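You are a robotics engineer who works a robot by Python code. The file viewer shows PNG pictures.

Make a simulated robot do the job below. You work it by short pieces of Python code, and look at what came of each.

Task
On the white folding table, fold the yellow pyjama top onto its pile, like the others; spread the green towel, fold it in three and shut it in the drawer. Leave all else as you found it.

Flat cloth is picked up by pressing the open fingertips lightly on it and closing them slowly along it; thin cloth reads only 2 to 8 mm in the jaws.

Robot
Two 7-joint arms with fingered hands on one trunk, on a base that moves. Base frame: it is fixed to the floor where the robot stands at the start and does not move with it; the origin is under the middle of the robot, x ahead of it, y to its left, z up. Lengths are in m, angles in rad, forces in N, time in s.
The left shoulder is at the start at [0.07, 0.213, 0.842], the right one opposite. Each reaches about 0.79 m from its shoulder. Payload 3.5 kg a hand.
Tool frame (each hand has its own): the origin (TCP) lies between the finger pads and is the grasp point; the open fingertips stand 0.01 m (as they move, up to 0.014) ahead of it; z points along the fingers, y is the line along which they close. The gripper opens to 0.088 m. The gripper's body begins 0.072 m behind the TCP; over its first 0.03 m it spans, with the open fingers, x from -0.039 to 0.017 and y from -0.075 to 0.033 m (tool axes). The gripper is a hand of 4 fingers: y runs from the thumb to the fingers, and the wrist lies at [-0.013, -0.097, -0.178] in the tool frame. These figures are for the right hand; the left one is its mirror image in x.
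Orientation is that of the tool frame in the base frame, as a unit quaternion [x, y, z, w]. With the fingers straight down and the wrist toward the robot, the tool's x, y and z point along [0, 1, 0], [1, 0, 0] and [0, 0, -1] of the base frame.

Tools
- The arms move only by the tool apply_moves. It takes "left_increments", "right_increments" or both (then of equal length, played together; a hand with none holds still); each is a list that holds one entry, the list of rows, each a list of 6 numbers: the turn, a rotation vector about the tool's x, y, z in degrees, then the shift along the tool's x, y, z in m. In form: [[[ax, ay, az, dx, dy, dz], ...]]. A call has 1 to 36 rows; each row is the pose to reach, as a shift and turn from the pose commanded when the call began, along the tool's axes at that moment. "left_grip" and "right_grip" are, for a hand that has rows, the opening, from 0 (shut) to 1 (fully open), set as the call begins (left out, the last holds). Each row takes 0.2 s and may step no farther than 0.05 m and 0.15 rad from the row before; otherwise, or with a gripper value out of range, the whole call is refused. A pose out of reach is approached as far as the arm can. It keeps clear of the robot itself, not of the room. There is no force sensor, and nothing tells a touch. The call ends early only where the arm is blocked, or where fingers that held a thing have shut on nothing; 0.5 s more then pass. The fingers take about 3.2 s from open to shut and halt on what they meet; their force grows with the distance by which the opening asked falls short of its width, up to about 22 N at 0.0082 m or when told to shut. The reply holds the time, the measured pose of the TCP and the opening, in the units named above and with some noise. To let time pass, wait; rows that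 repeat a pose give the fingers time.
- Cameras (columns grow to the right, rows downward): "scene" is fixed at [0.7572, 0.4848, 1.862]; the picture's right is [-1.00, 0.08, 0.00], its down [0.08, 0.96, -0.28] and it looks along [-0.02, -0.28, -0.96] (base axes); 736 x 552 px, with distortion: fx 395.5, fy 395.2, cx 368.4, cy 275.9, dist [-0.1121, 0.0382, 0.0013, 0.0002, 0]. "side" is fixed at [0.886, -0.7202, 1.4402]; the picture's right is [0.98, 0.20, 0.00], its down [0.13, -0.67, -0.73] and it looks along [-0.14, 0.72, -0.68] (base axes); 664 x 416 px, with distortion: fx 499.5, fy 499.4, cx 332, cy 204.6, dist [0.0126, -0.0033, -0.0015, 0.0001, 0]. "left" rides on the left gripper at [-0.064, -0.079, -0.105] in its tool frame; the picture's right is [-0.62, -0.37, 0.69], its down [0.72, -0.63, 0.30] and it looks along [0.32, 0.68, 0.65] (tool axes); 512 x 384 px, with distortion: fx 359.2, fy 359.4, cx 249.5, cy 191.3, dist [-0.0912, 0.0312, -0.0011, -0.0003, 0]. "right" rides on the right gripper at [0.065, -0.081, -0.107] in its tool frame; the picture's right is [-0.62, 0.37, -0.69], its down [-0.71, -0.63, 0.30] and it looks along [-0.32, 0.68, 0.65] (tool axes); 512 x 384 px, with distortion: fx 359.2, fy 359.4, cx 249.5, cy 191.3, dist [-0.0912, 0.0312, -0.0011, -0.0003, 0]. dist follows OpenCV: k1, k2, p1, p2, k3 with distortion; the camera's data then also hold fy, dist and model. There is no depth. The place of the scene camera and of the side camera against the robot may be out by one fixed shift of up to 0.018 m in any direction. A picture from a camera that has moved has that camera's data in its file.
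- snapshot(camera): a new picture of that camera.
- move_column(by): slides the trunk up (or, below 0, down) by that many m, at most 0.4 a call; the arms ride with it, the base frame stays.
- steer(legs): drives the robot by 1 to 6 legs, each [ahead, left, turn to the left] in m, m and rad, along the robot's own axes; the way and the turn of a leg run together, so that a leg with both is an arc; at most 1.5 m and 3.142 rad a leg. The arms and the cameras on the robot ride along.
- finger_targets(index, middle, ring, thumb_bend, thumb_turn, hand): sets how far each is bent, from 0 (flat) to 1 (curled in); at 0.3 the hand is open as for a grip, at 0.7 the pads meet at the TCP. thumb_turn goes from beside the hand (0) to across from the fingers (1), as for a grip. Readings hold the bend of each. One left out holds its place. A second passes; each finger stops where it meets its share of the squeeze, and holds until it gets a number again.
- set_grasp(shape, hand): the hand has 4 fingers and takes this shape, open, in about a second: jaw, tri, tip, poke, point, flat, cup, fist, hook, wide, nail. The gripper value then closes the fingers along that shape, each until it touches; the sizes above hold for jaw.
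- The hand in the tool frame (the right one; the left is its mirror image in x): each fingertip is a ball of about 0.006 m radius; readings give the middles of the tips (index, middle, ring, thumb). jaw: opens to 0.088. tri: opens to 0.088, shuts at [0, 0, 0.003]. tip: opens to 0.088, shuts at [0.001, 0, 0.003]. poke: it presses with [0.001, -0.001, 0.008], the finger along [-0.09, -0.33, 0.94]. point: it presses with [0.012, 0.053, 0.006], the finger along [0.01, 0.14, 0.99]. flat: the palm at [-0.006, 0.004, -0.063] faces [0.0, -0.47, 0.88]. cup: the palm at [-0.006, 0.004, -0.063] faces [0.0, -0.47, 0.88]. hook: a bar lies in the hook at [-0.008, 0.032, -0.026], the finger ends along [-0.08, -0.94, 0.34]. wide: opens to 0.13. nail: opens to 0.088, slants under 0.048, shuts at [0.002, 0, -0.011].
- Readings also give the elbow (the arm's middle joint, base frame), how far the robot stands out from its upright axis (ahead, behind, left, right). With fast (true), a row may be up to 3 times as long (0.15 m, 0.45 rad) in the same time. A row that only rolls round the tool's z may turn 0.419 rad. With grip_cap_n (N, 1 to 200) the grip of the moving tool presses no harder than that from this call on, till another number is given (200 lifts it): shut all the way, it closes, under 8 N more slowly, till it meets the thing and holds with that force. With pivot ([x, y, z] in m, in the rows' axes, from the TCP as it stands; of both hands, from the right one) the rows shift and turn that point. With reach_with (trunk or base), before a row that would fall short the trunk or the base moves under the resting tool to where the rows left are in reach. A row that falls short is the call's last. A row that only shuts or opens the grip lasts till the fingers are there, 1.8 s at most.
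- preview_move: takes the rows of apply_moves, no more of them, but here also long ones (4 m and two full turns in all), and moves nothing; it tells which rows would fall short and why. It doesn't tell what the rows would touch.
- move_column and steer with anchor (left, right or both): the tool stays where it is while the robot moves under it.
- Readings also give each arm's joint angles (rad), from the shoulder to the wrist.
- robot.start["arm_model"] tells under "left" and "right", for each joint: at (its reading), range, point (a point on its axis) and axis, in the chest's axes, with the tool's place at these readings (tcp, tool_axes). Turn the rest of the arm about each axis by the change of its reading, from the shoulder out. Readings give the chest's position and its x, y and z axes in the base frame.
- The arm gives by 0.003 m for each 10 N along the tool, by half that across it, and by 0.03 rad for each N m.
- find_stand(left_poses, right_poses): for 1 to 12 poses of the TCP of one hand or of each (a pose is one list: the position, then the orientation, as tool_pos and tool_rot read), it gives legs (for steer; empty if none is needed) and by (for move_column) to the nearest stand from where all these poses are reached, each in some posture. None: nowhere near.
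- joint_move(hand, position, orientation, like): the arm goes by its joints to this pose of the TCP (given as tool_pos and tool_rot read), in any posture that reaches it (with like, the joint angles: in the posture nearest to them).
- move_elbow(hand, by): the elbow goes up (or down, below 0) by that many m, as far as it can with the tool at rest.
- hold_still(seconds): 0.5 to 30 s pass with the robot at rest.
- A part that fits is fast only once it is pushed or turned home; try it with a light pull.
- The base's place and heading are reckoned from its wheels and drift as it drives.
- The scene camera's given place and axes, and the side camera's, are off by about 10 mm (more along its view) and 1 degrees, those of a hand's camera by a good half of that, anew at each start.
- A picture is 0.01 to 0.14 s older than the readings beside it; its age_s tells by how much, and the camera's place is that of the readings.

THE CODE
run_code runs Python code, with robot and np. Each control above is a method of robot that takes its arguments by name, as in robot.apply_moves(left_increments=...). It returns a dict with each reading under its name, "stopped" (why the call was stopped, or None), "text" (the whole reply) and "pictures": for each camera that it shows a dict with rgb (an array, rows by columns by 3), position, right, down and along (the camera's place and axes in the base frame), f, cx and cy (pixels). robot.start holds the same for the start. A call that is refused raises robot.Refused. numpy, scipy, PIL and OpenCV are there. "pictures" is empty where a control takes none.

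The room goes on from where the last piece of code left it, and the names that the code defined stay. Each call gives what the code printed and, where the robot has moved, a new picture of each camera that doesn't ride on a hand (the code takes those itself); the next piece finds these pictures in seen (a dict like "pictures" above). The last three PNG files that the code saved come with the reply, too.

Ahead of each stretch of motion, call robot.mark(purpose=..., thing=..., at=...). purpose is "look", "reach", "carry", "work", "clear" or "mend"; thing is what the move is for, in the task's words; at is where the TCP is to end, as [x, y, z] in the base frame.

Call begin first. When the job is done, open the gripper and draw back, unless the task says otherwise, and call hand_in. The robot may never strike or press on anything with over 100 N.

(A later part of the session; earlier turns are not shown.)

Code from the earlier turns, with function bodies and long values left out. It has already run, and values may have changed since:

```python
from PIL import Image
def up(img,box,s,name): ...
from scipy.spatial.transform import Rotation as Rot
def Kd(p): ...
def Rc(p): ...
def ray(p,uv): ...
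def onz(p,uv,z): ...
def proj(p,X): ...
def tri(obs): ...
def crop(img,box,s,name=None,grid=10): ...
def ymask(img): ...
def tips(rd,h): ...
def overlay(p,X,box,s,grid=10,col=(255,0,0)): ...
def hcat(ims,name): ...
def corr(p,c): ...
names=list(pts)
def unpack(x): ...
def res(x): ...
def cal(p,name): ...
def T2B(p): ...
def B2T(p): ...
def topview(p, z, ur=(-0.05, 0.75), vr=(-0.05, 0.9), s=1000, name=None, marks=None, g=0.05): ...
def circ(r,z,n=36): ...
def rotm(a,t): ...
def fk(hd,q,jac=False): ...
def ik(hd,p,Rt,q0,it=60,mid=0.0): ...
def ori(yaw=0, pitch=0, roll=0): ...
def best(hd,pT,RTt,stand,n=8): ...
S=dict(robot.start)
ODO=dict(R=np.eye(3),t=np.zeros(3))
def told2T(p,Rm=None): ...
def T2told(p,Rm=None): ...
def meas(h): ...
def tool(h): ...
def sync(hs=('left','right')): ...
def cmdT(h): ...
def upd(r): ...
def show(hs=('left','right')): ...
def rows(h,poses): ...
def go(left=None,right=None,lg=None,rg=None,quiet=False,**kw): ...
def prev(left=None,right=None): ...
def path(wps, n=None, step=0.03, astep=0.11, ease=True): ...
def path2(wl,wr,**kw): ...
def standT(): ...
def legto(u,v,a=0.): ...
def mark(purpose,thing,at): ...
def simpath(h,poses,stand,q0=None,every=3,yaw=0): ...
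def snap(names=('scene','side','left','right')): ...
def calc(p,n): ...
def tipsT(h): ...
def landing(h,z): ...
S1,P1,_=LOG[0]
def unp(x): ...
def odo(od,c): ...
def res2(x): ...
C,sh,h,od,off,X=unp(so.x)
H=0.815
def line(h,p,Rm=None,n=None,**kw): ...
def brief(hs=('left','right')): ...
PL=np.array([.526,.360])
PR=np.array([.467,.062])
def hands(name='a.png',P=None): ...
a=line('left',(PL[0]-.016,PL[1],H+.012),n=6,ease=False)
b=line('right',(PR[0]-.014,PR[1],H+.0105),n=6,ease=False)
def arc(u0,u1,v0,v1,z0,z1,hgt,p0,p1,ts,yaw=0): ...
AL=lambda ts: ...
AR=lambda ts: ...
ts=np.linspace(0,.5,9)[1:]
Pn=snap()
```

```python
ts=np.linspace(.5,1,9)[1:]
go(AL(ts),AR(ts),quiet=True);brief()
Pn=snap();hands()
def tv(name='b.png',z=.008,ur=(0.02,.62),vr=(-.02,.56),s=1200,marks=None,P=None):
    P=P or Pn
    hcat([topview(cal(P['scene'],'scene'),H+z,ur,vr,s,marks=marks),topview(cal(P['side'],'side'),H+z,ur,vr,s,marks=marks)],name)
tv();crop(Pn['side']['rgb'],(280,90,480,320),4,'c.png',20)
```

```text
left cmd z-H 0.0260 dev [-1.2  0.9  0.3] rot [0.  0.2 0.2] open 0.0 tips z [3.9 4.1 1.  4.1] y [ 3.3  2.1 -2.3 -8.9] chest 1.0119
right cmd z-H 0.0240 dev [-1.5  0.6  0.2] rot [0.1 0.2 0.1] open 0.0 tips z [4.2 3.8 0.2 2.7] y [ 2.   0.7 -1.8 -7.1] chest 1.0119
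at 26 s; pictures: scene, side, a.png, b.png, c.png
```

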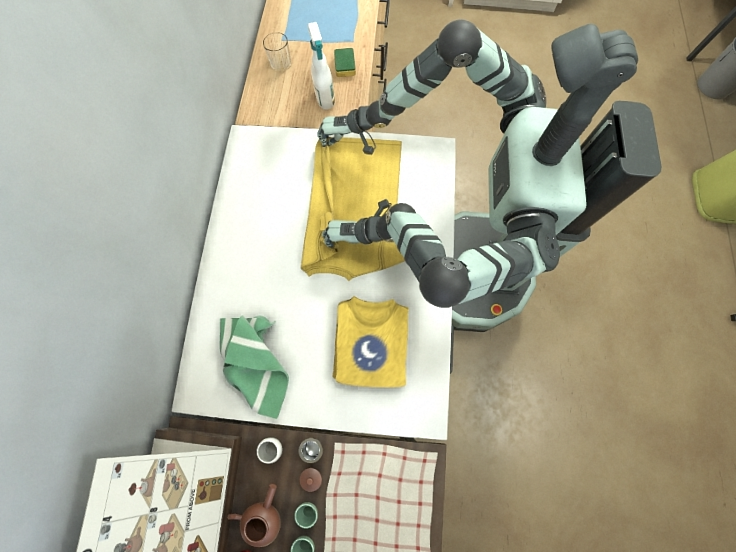

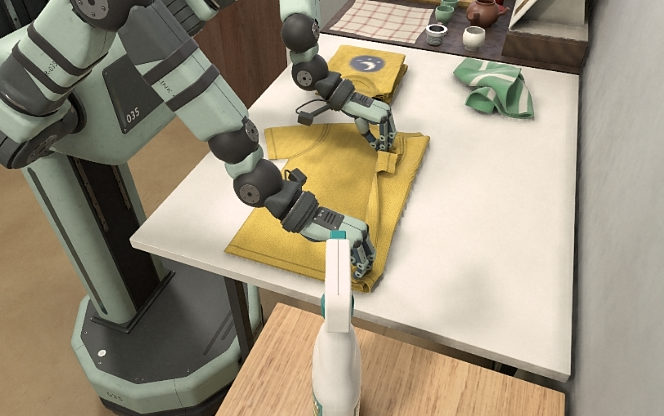

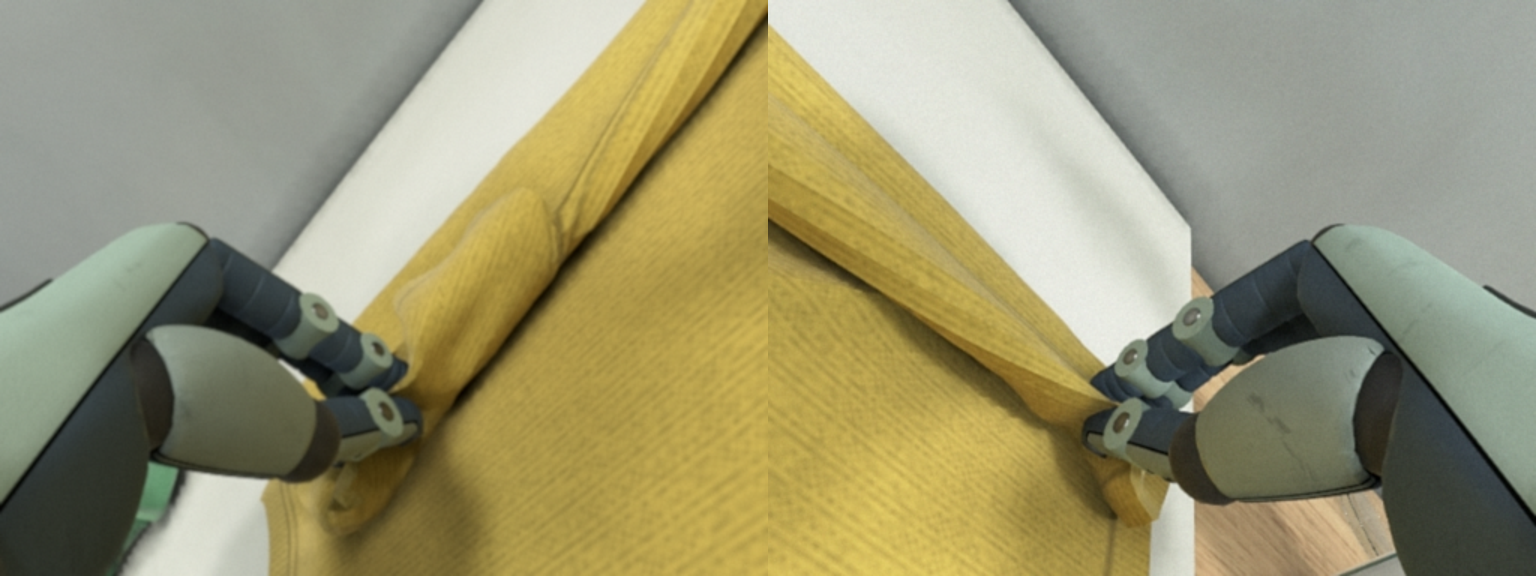

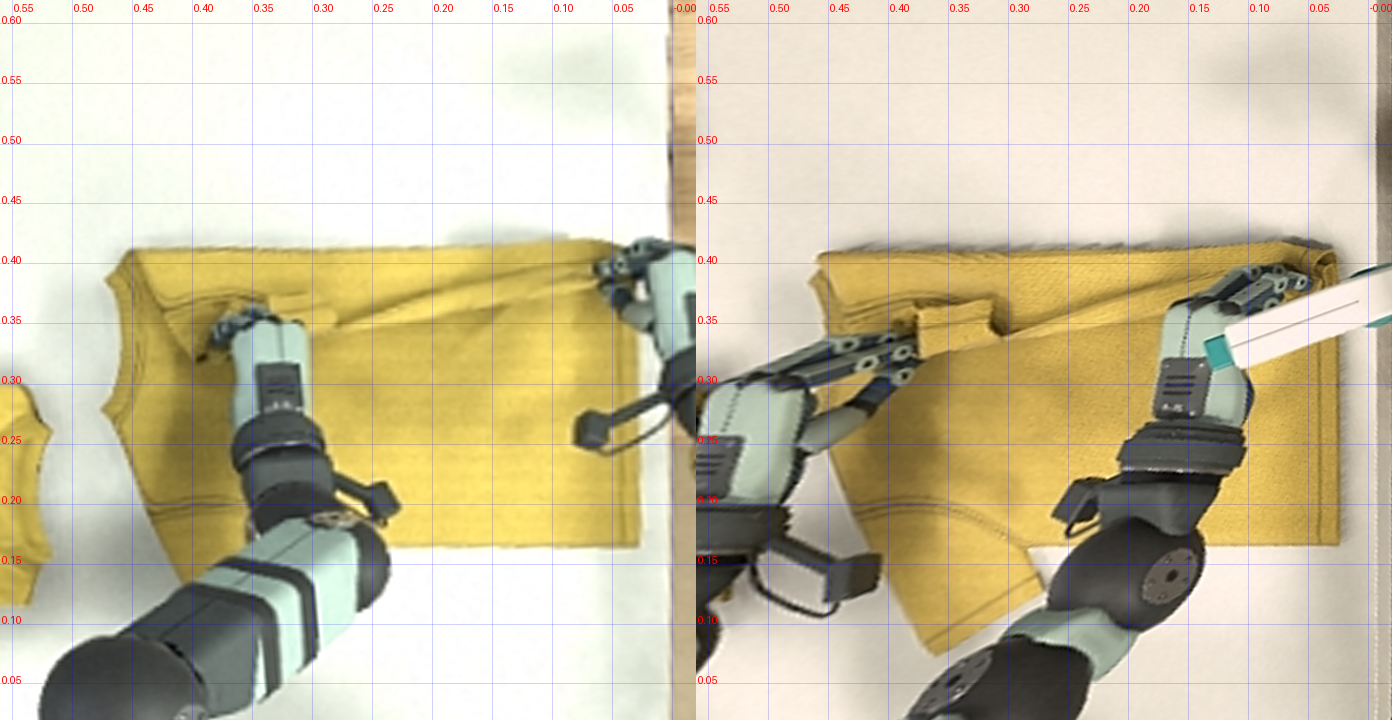

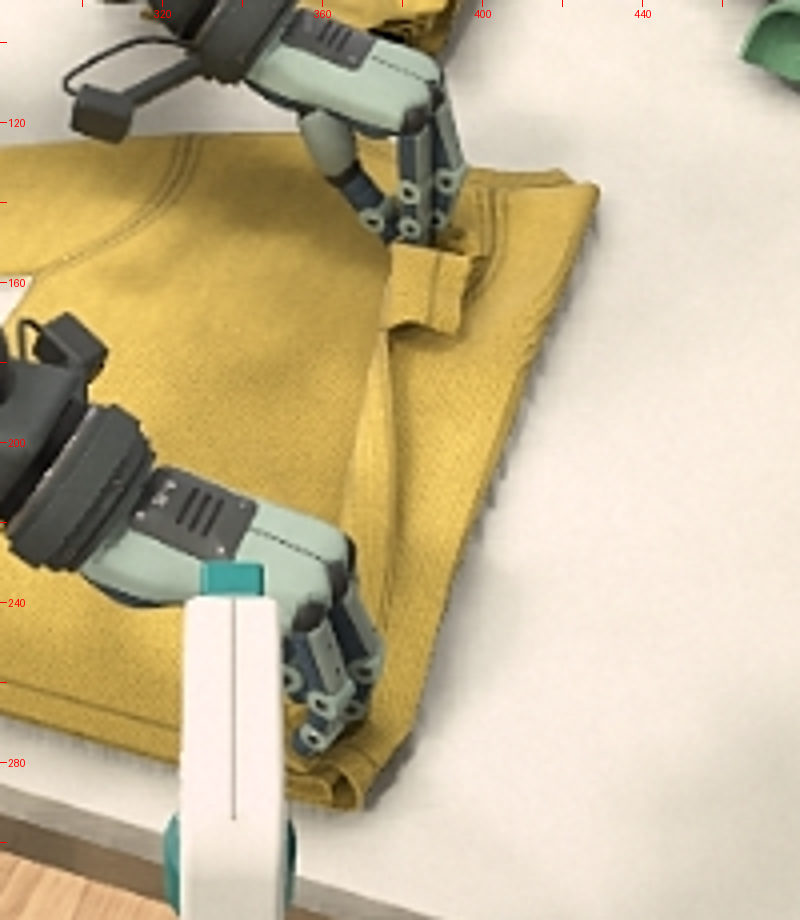

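```python
mark('clear','yellow pyjama top',(.25,.36,H+.075))
cl=cmdT('left');cr=cmdT('right')
a=line('left',cl[0]+[-.010,0,-.001],n=4,ease=False);b=line('right',cr[0]+[-.014,0,-.002],n=4,ease=False)
a+=path([a[-1],(a[-1][0]+[-.04,0,.004],ori(0,-18)),(np.array([.24,.36,H+.08]),ori(0,-8))],n=9)
b+=path([b[-1],(b[-1][0]+[-.04,0,.002],ori(0,-18)),(np.array([.29,.062,H+.08]),ori(0,-8))],n=9)
r=prev(a,b)
go(a,b,lg=.46,rg=.41,quiet=True);show()
Pn=snap();hands();tv();crop(Pn['side']['rgb'],(280,90,480,320),4,'c.png',20)
```

```text
every row is in reach
left fingertips at the last pose, as now bent (base frame): [[0.735, 0.092, 0.891], [0.736, 0.105, 0.891], [0.734, 0.122, 0.893], [0.725, 0.1, 0.891]]
right fingertips at the last pose, as now bent (base frame): [[0.734, -0.198, 0.891], [0.731, -0.209, 0.892], [0.725, -0.226, 0.894], [0.725, -0.201, 0.891]]
t 29.0 stopped None
left at [0.2395 0.361  0.8949] dev mm [-0.5  1.  -0.1] rot dev [ 0.  -0.1 -0. ] open 0.0399 bend [0.52, 0.52, 0.52, 0.52, 1.0]
    tips [[-0.0048, 0.0262, 0.0034], [0.0087, 0.0263, 0.0032], [0.0227, 0.0266, -0.0002], [-0.0005, -0.0278, 0.0033]] q [2.543, 0.588, 0.908, 2.379, 1.052, 0.281, 0.091] elbow [0.0134 0.5621 1.2162]
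right at [0.2893 0.0634 0.8952] dev mm [-0.7  1.4  0.2] rot dev [-0.  -0.2  0.1] open 0.0354 bend [0.53, 0.53, 0.54, 0.54, 1.0]
    tips [[0.0055, 0.0237, 0.0039], [-0.0088, 0.0244, 0.0038], [-0.0233, 0.0239, 0.0004], [0.0001, -0.0247, 0.0026]] q [2.822, -0.07, 0.211, 2.206, 0.166, 0.168, 0.19] elbow [-0.023   0.0182  1.282 ]
at 29 s; pictures: scene, side, a.png, b.png, c.png
```

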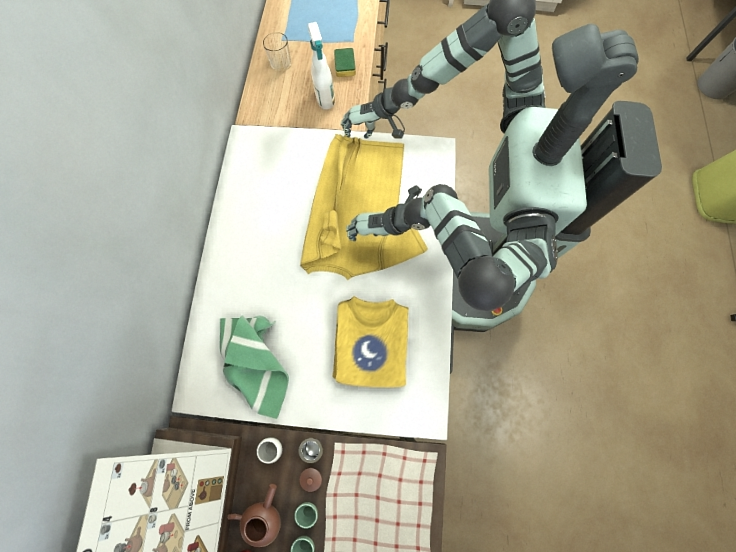

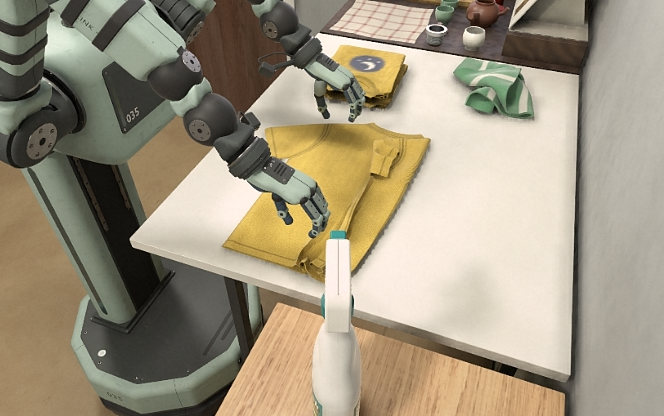

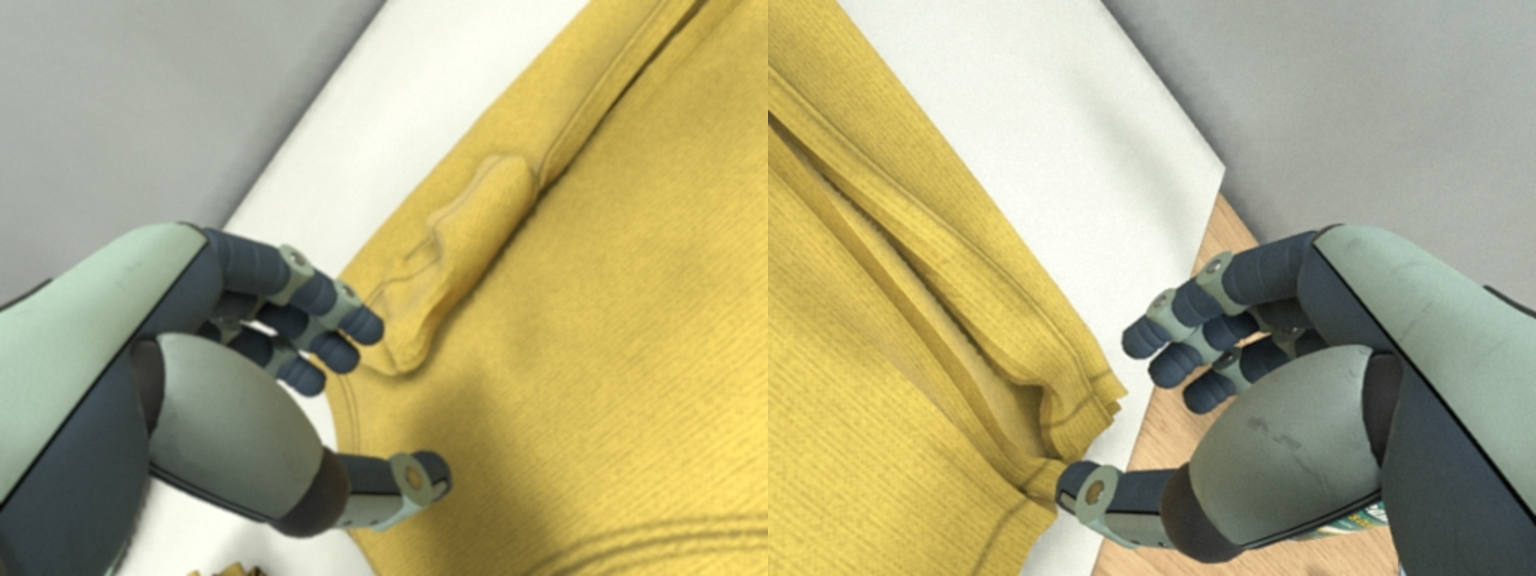

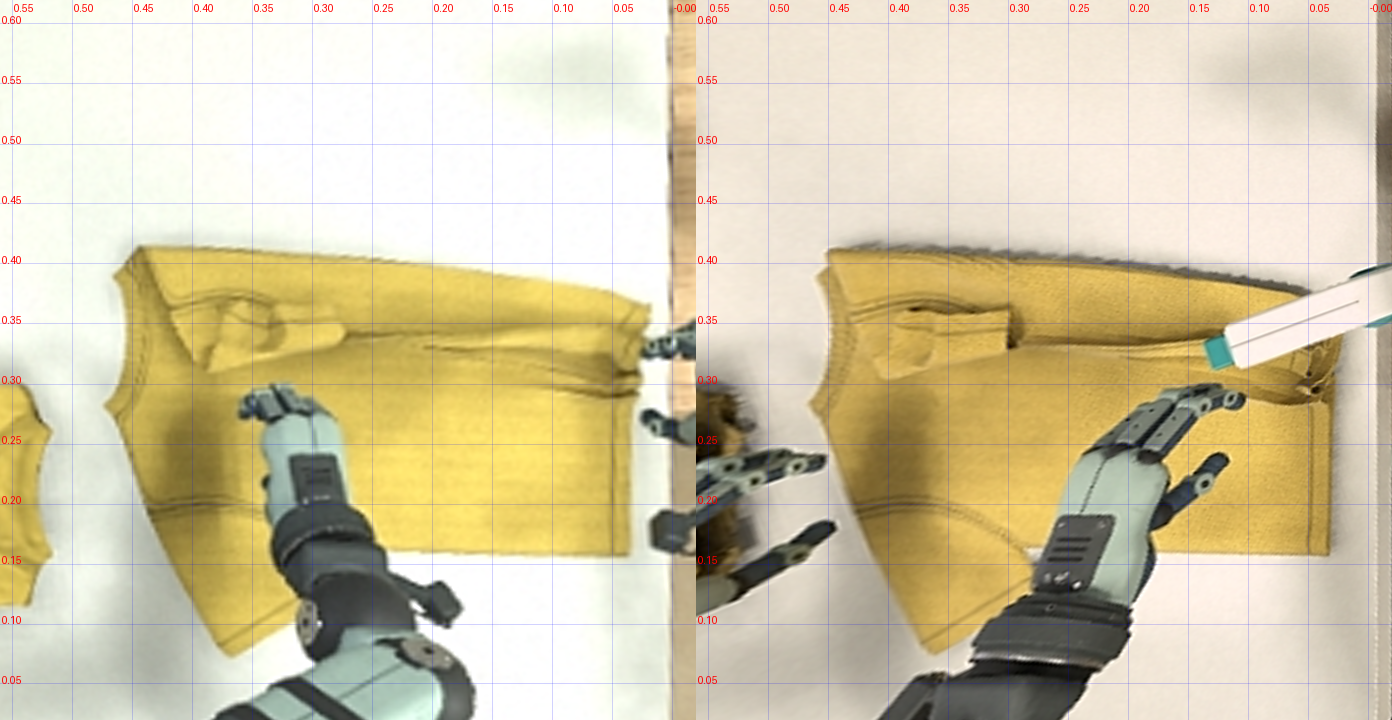

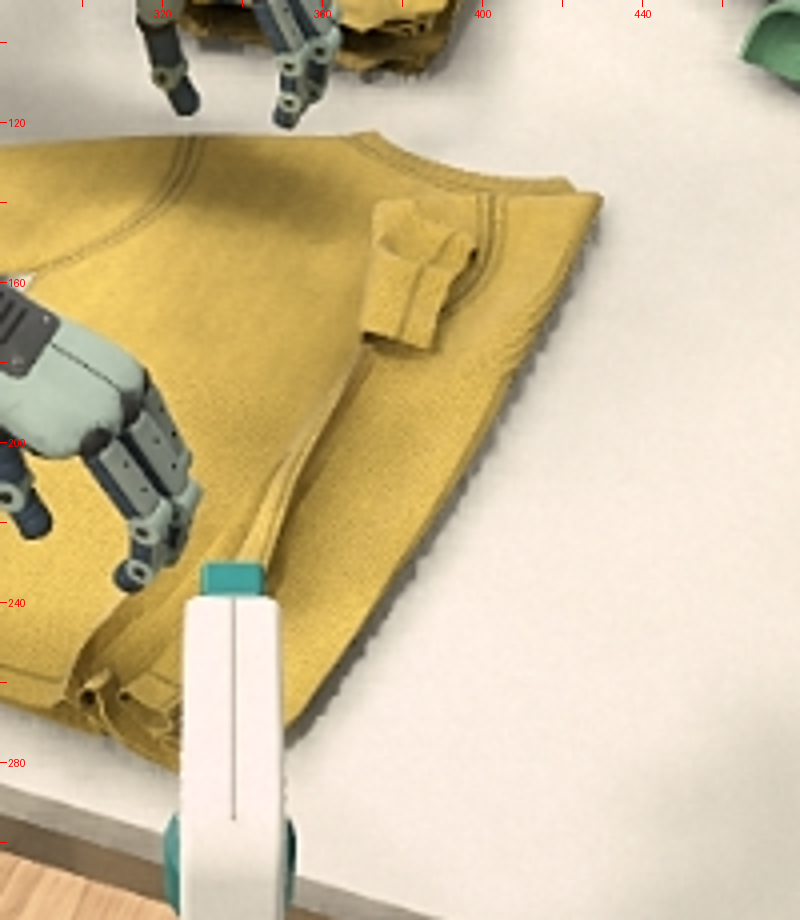

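```python
r4=calc(Pn['right'],'right');SCn=cal(Pn['scene'],'scene')
hcat([topview(r4,H+.010,(.26,.44),(-.01,.25),3000,g=.02),topview(SCn,H+.010,(.26,.44),(-.01,.25),3000,g=.02)],'a.png')
crop(Pn['right']['rgb'],(60,150,300,384),4,'b.png',20)
crop(Pn['scene']['rgb'],(300,115,420,215),8,'c.png',10)
```

```text
at 29 s; pictures: a.png, b.png, c.png
```

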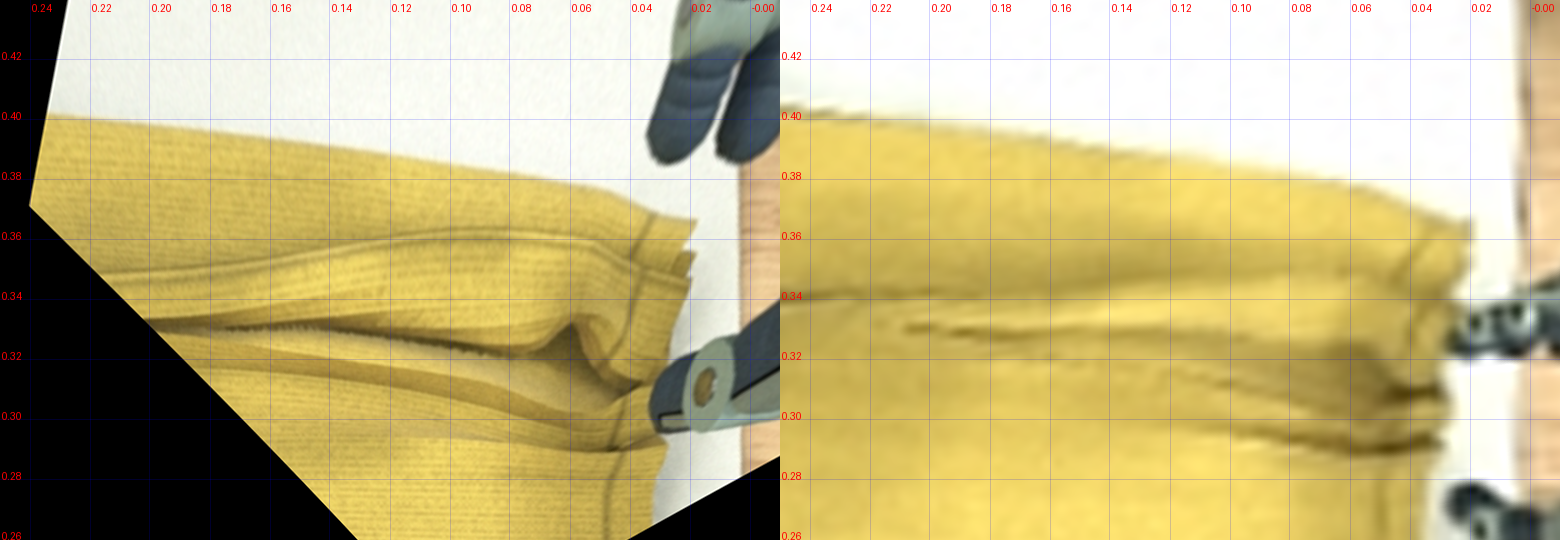

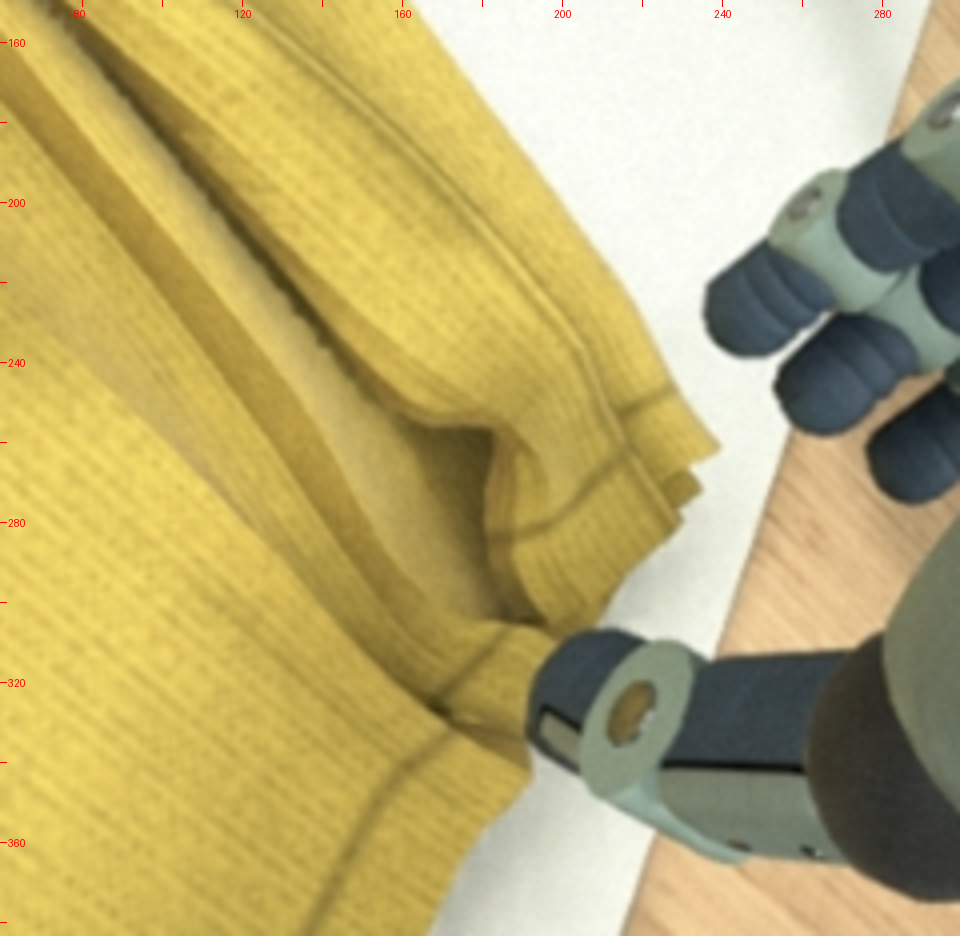

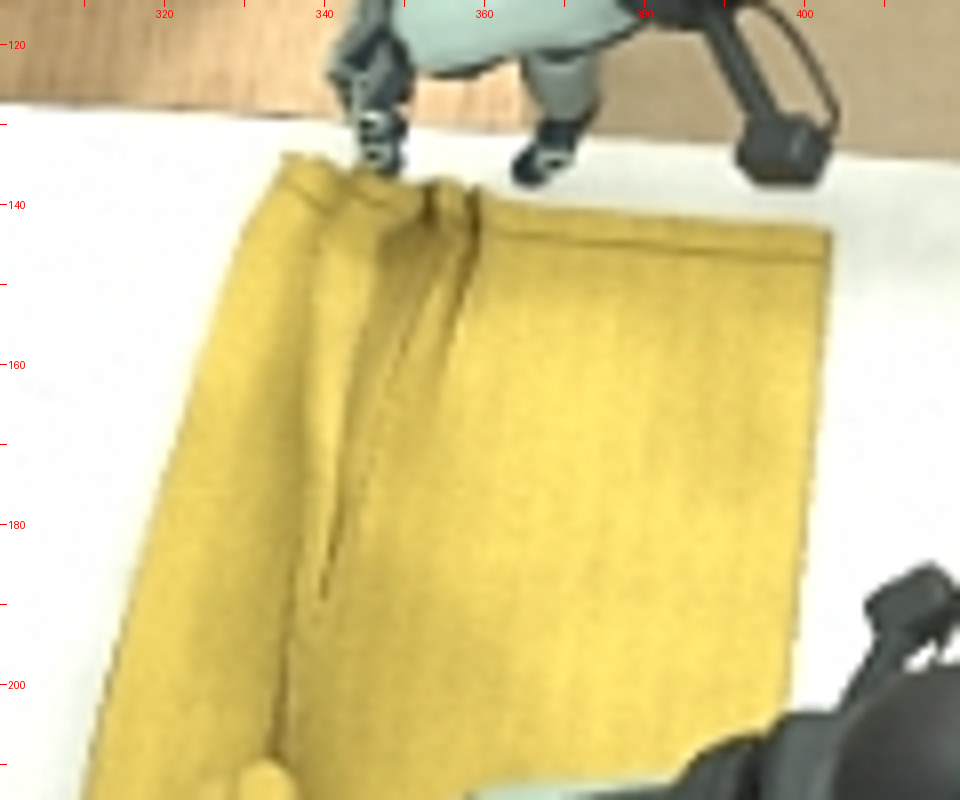

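```python
def bytip(p,Rm,off): return (np.array(p,float)-Rm@np.array(off),Rm)
fo=(-.002,.024,.0038);Rb=ori(0,22)
w1=[cmdT('right'),bytip((.355,.060,H+.05),Rb,fo),bytip((.363,.060,H+.018),Rb,fo)]
b=path(w1,step=.025)+path([w1[-1],bytip((.363,.060,H+.0095),Rb,fo)],n=3)
b2=path([b[-1],bytip((.404,.064,H+.0095),Rb,fo)],n=8)
mark('mend','yellow pyjama top',b2[-1][0])
r=prev(right=b+b2)
if 'fall short' not in r['text']:
    go(right=b,quiet=True);brief(['right'])
    Pn=snap();crop(Pn['right']['rgb'],(60,100,400,384),3,'a.png',20)
```

```text
every row is in reach
right fingertips at the last pose, as now bent (base frame): [[0.845, -0.214, 0.824], [0.842, -0.227, 0.824], [0.841, -0.241, 0.828], [0.799, -0.211, 0.843]]
right cmd z-H 0.0220 dev [-0.6  1.   1.2] rot [-0.2  0.2 -0.1] open 0.0351 tips z [2.4 3.8 0.4 2.6] y [ 22.9  24.4  23.9 -24.7] chest 1.0122
at 31 s; pictures: scene, side, a.png
```

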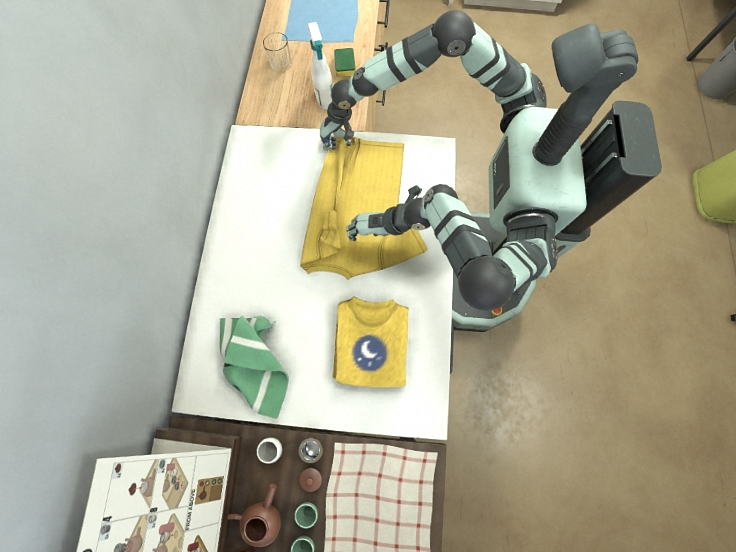

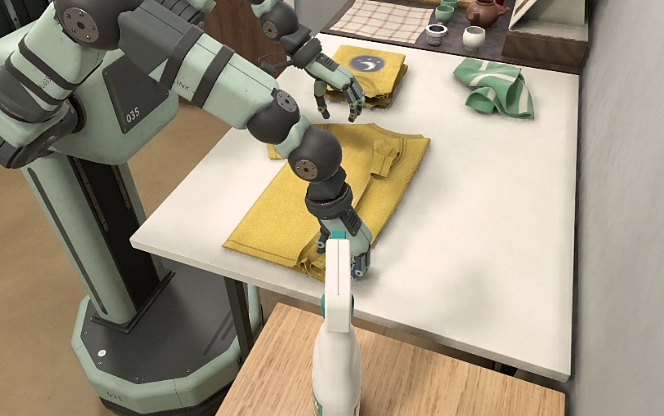

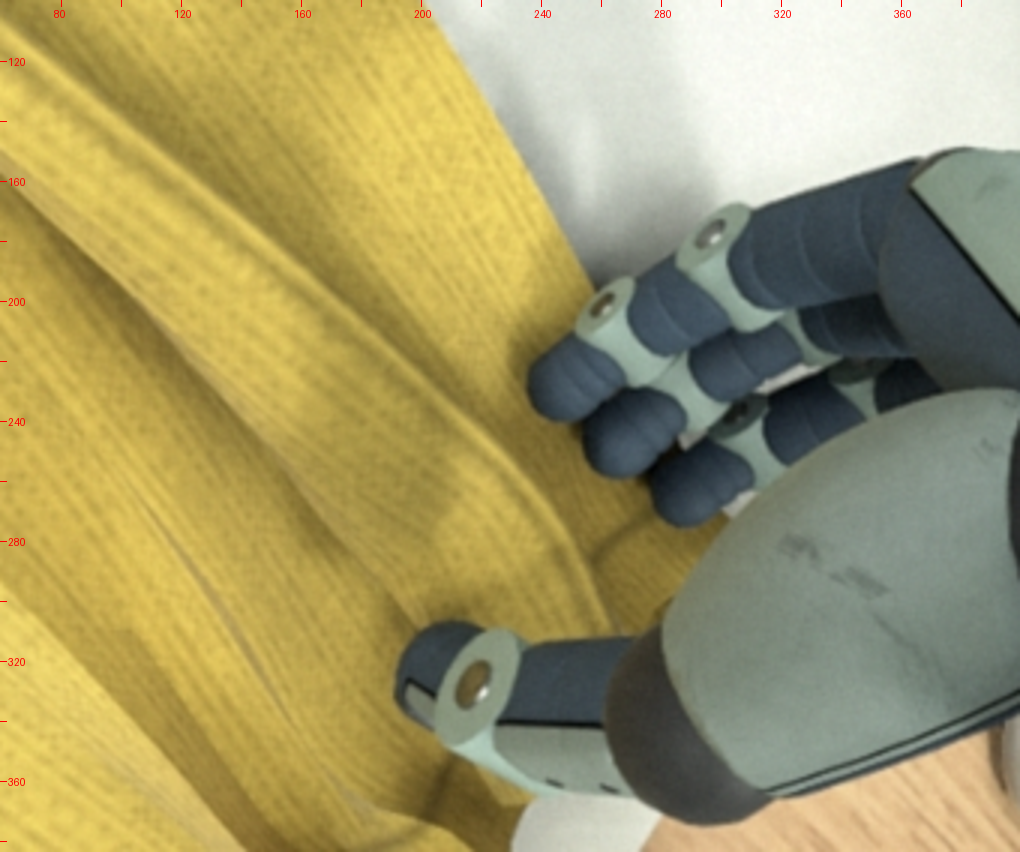

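```python
go(right=b2,quiet=True);brief(['right'])
Pn=snap();crop(Pn['right']['rgb'],(0,60,400,384),3,'a.png',20);tv()
```

```text
right cmd z-H 0.0220 dev [-1.3  1.   0.7] rot [-0.2  0.2 -0.1] open 0.0358 tips z [2.5 4.4 0.4 2.6] y [ 25.1  23.2  23.9 -24.7] chest 1.0121
at 34 s; pictures: scene, side, a.png, b.png
```

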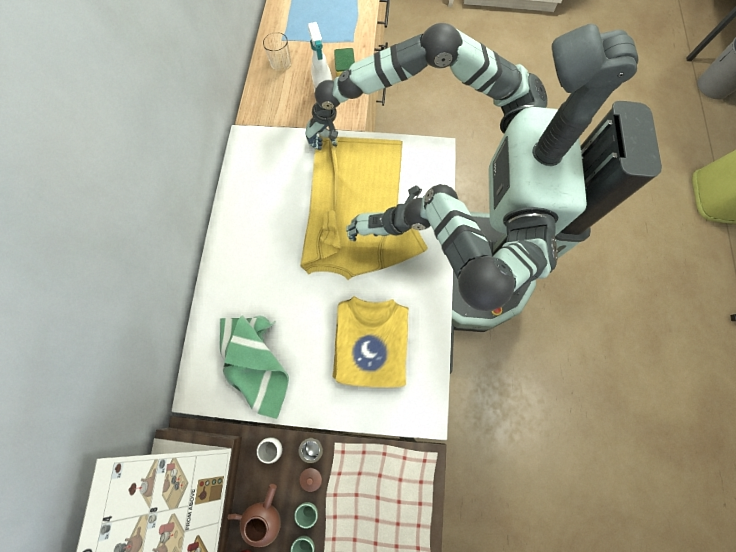

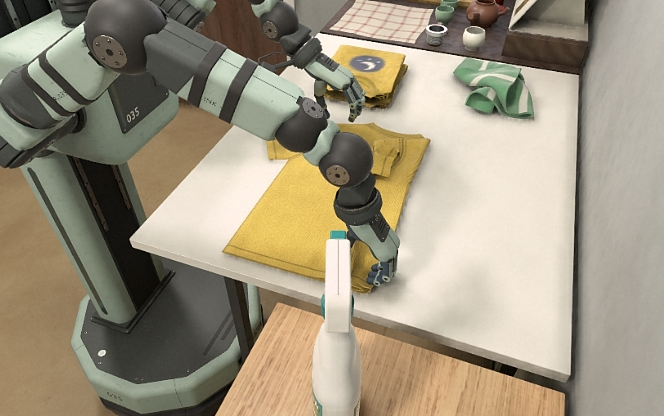

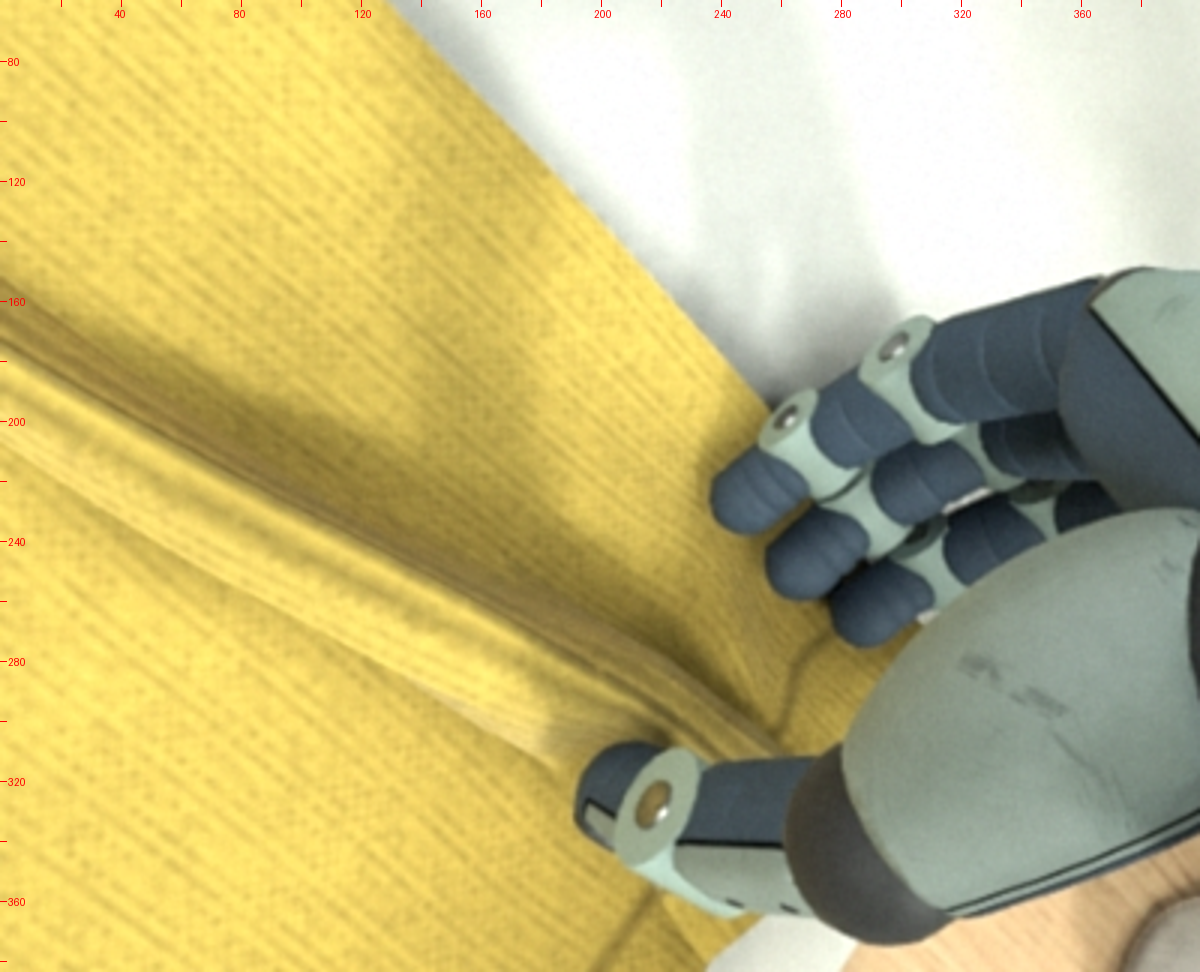

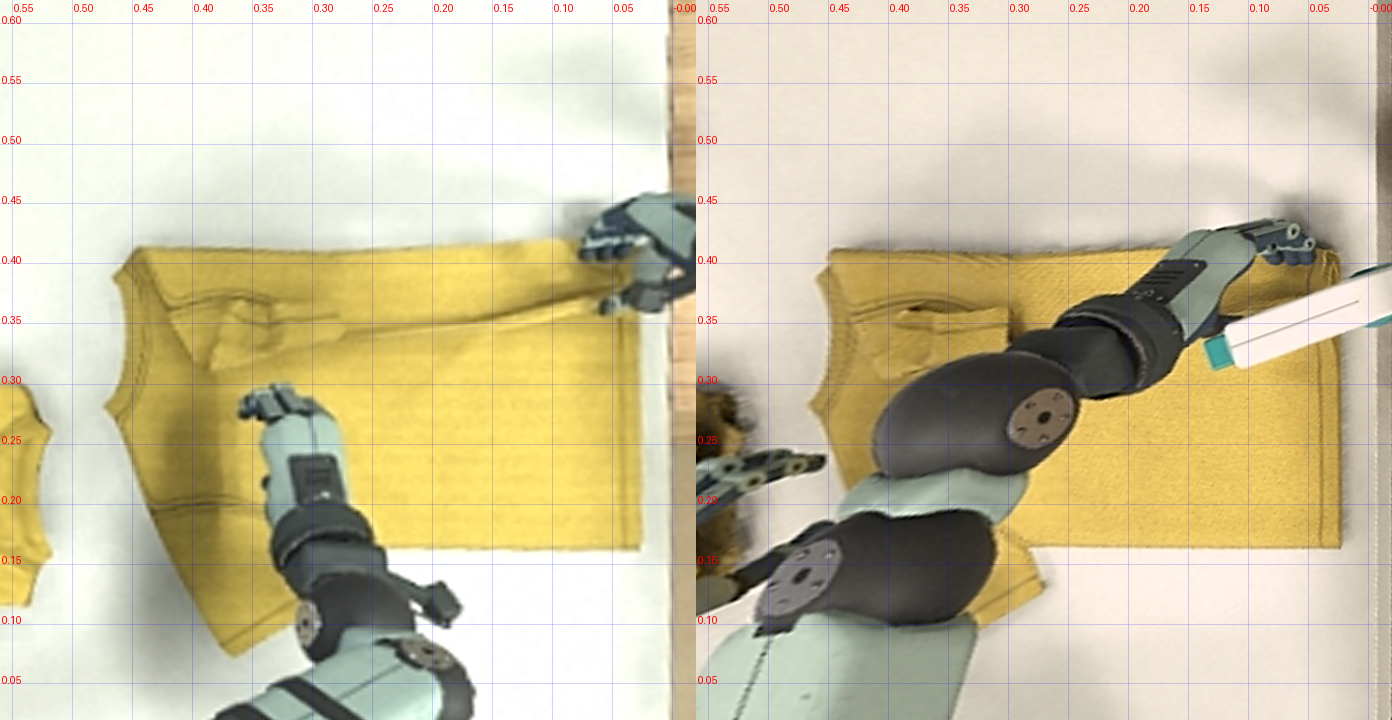

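```python
c=cmdT('right')
mark('clear','yellow pyjama top',(.33,.062,H+.08))
b=path([c,(c[0]+[-.004,0,.03],ori(0,20)),(np.array([.33,.062,H+.08]),ori(0,0))],step=.025)
go(right=b,quiet=True)
mark('reach','yellow pyjama top',(.11,.361,H+.08))
r=upd(robot.steer(legs=[legto(-.345,.205)]));sync();print(r['stopped'],standT());show()
Pn=snap();hands();tv();crop(Pn['side']['rgb'],(210,90,450,320),4,'c.png',20)
```

```text
None (np.float64(-0.3452426594869426), np.float64(0.20613403008827066), np.float64(0.004960335644784926))
t 37.4 stopped None
left at [0.1108 0.3613 0.8943] dev mm [0. 0. 0.] rot dev [0. 0. 0.] open 0.0399 bend [0.52, 0.52, 0.52, 0.52, 1.0]
    tips [[-0.0048, 0.0262, 0.0034], [0.0087, 0.0263, 0.0032], [0.0227, 0.0266, -0.0002], [-0.0005, -0.0278, 0.0033]] q [2.543, 0.588, 0.908, 2.381, 1.052, 0.279, 0.091] elbow [-0.1141  0.5647  1.216 ]
right at [0.1979 0.0627 0.8942] dev mm [0. 0. 0.] rot dev [0. 0. 0.] open 0.0344 bend [0.53, 0.54, 0.54, 0.54, 1.0]
    tips [[0.0052, 0.024, 0.0039], [-0.0088, 0.0241, 0.0037], [-0.0233, 0.0239, 0.0004], [0.0001, -0.0247, 0.0026]] q [2.698, -0.051, 0.176, 1.934, 0.136, -0.12, 0.115] elbow [-0.1229  0.0145  1.266 ]
at 37 s; pictures: scene, side, a.png, b.png, c.png
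```

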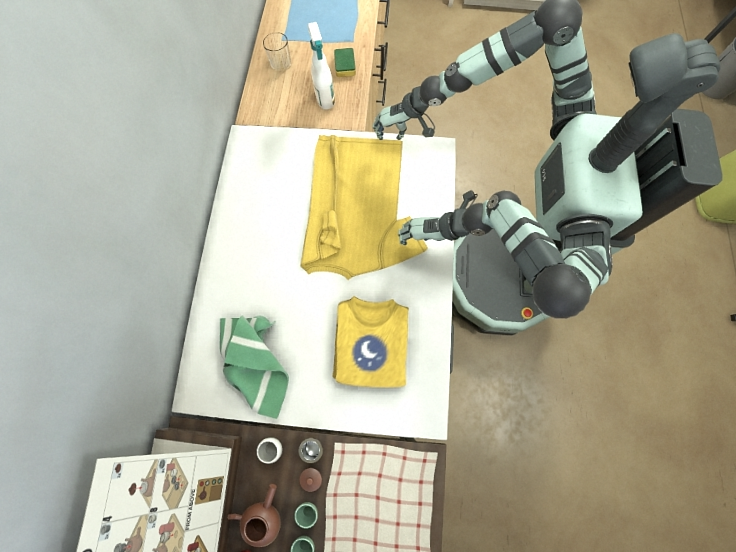

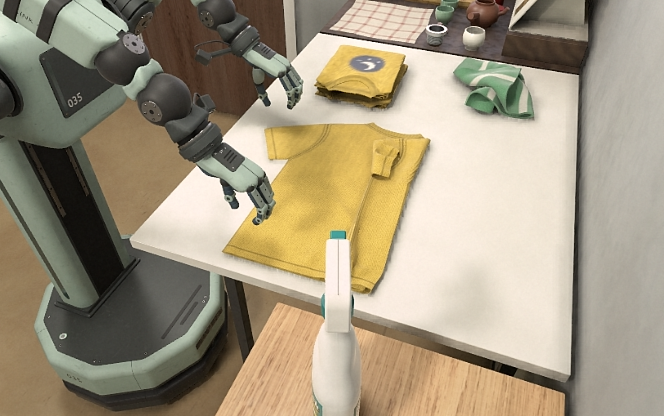

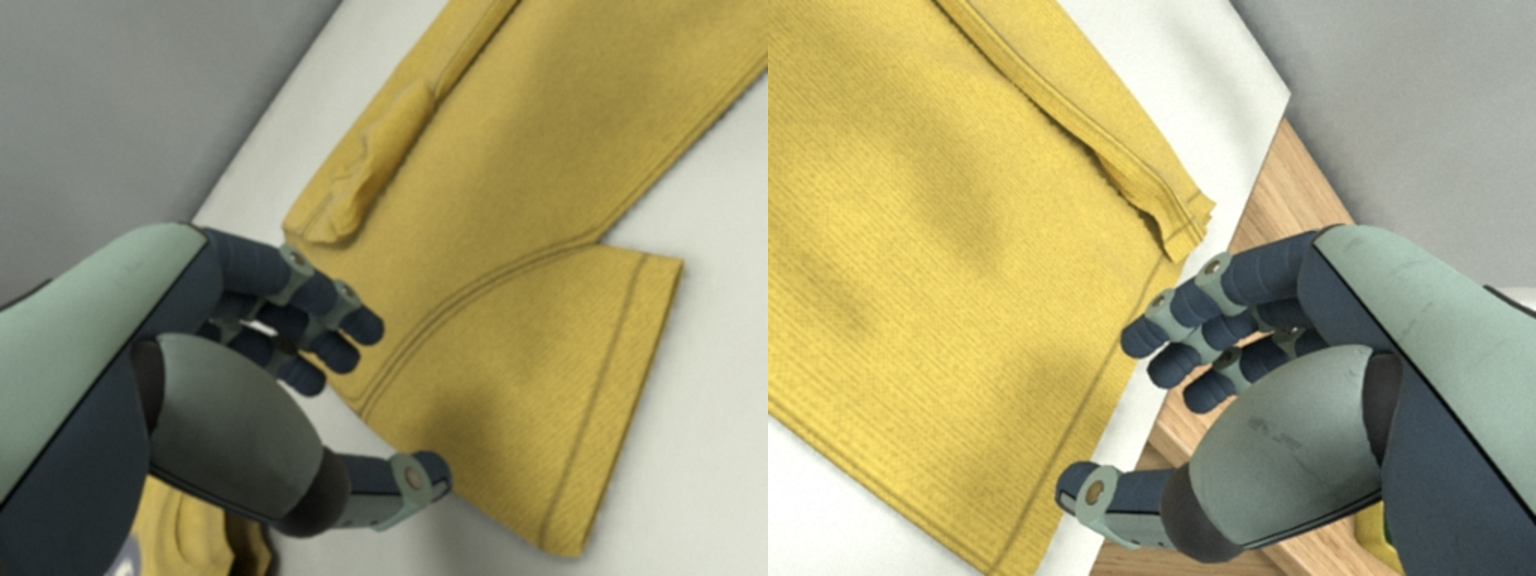

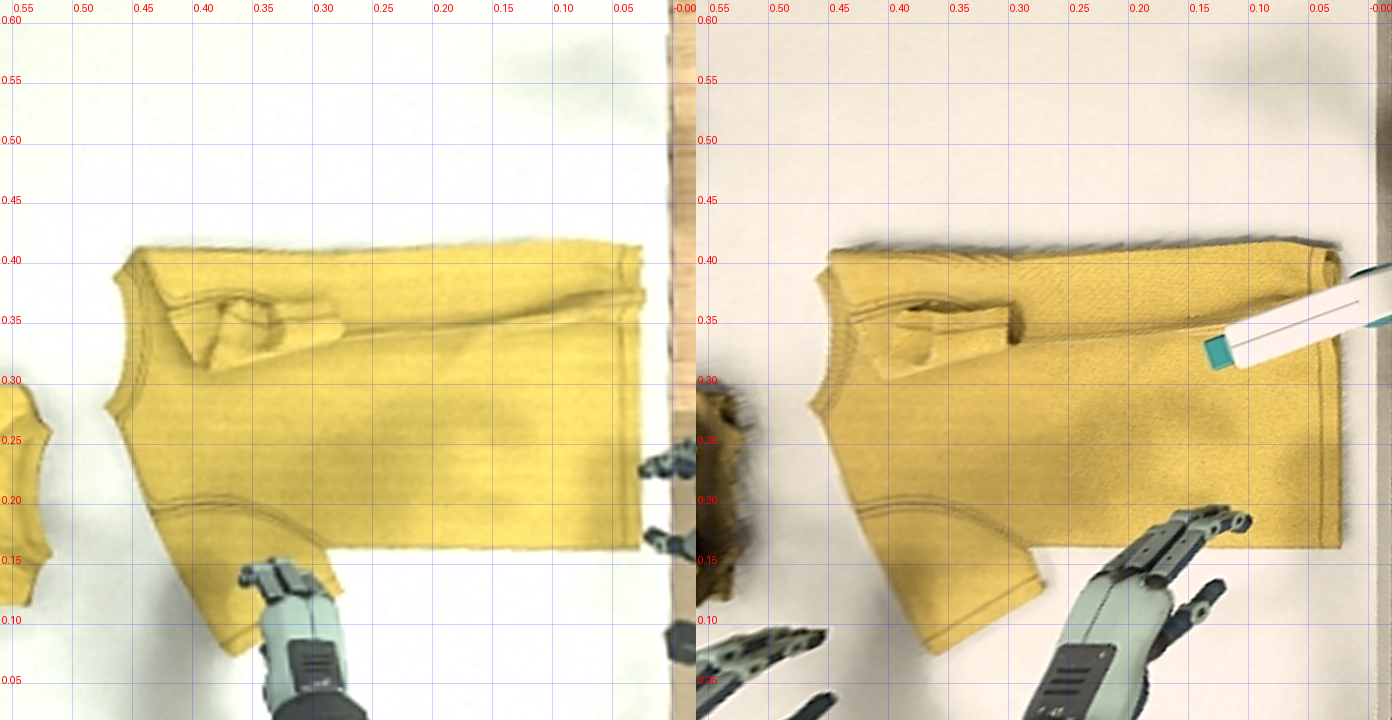

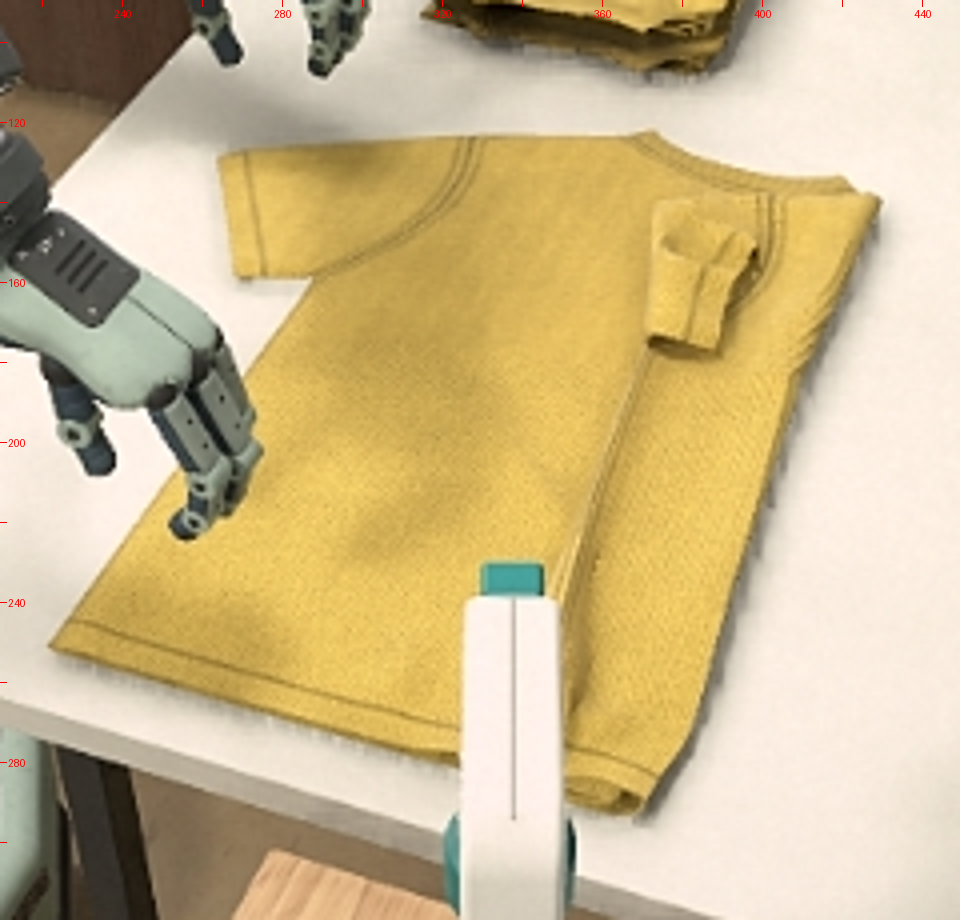

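```python
l5=calc(Pn['left'],'left');r5=calc(Pn['right'],'right');SCn=cal(Pn['scene'],'scene');SDn=cal(Pn['side'],'side')
def oz(p,uv,z=.004): return B2T(onz(p,uv,H+z))
print('L',oz(l5,[(455,173.7),(388,371),(399,162)]))
print('sd',oz(SDn,[(268,159.5),(263.5,128.5),(287.5,158.5),(222,251)]))
print('R',oz(r5,[(347.5,63.5)],0),oz(r5,[(2,277),(130,373)]))
print(oz(r5,[(243,231),(176,382)]))
hcat([topview(l5,H+.004,(.03,.3),(.22,.48),2000,g=.02),topview(SDn,H+.004,(.03,.3),(.22,.48),2000,g=.02)],'a.png')
hcat([topview(r5,H+.004,(.13,.45),(-.02,.2),2000,g=.02),topview(SDn,H+.004,(.13,.45),(-.02,.2),2000,g=.02)],'b.png')
```

```text
L [[0.124  0.2727 0.819 ]
 [0.0685 0.3625 0.819 ]
 [0.1566 0.287  0.819 ]]
sd [[0.1254 0.2725 0.819 ]
 [0.0691 0.3666 0.819 ]
 [0.1603 0.2891 0.819 ]
 [0.1615 0.0267 0.819 ]]
R [[0.6803 0.0008 0.815 ]] [[0.159  0.1265 0.819 ]
 [0.1593 0.0489 0.819 ]]
[[0.2815 0.0294 0.819 ]
 [0.1692 0.0221 0.819 ]]
at 37 s; pictures: a.png, b.png
```

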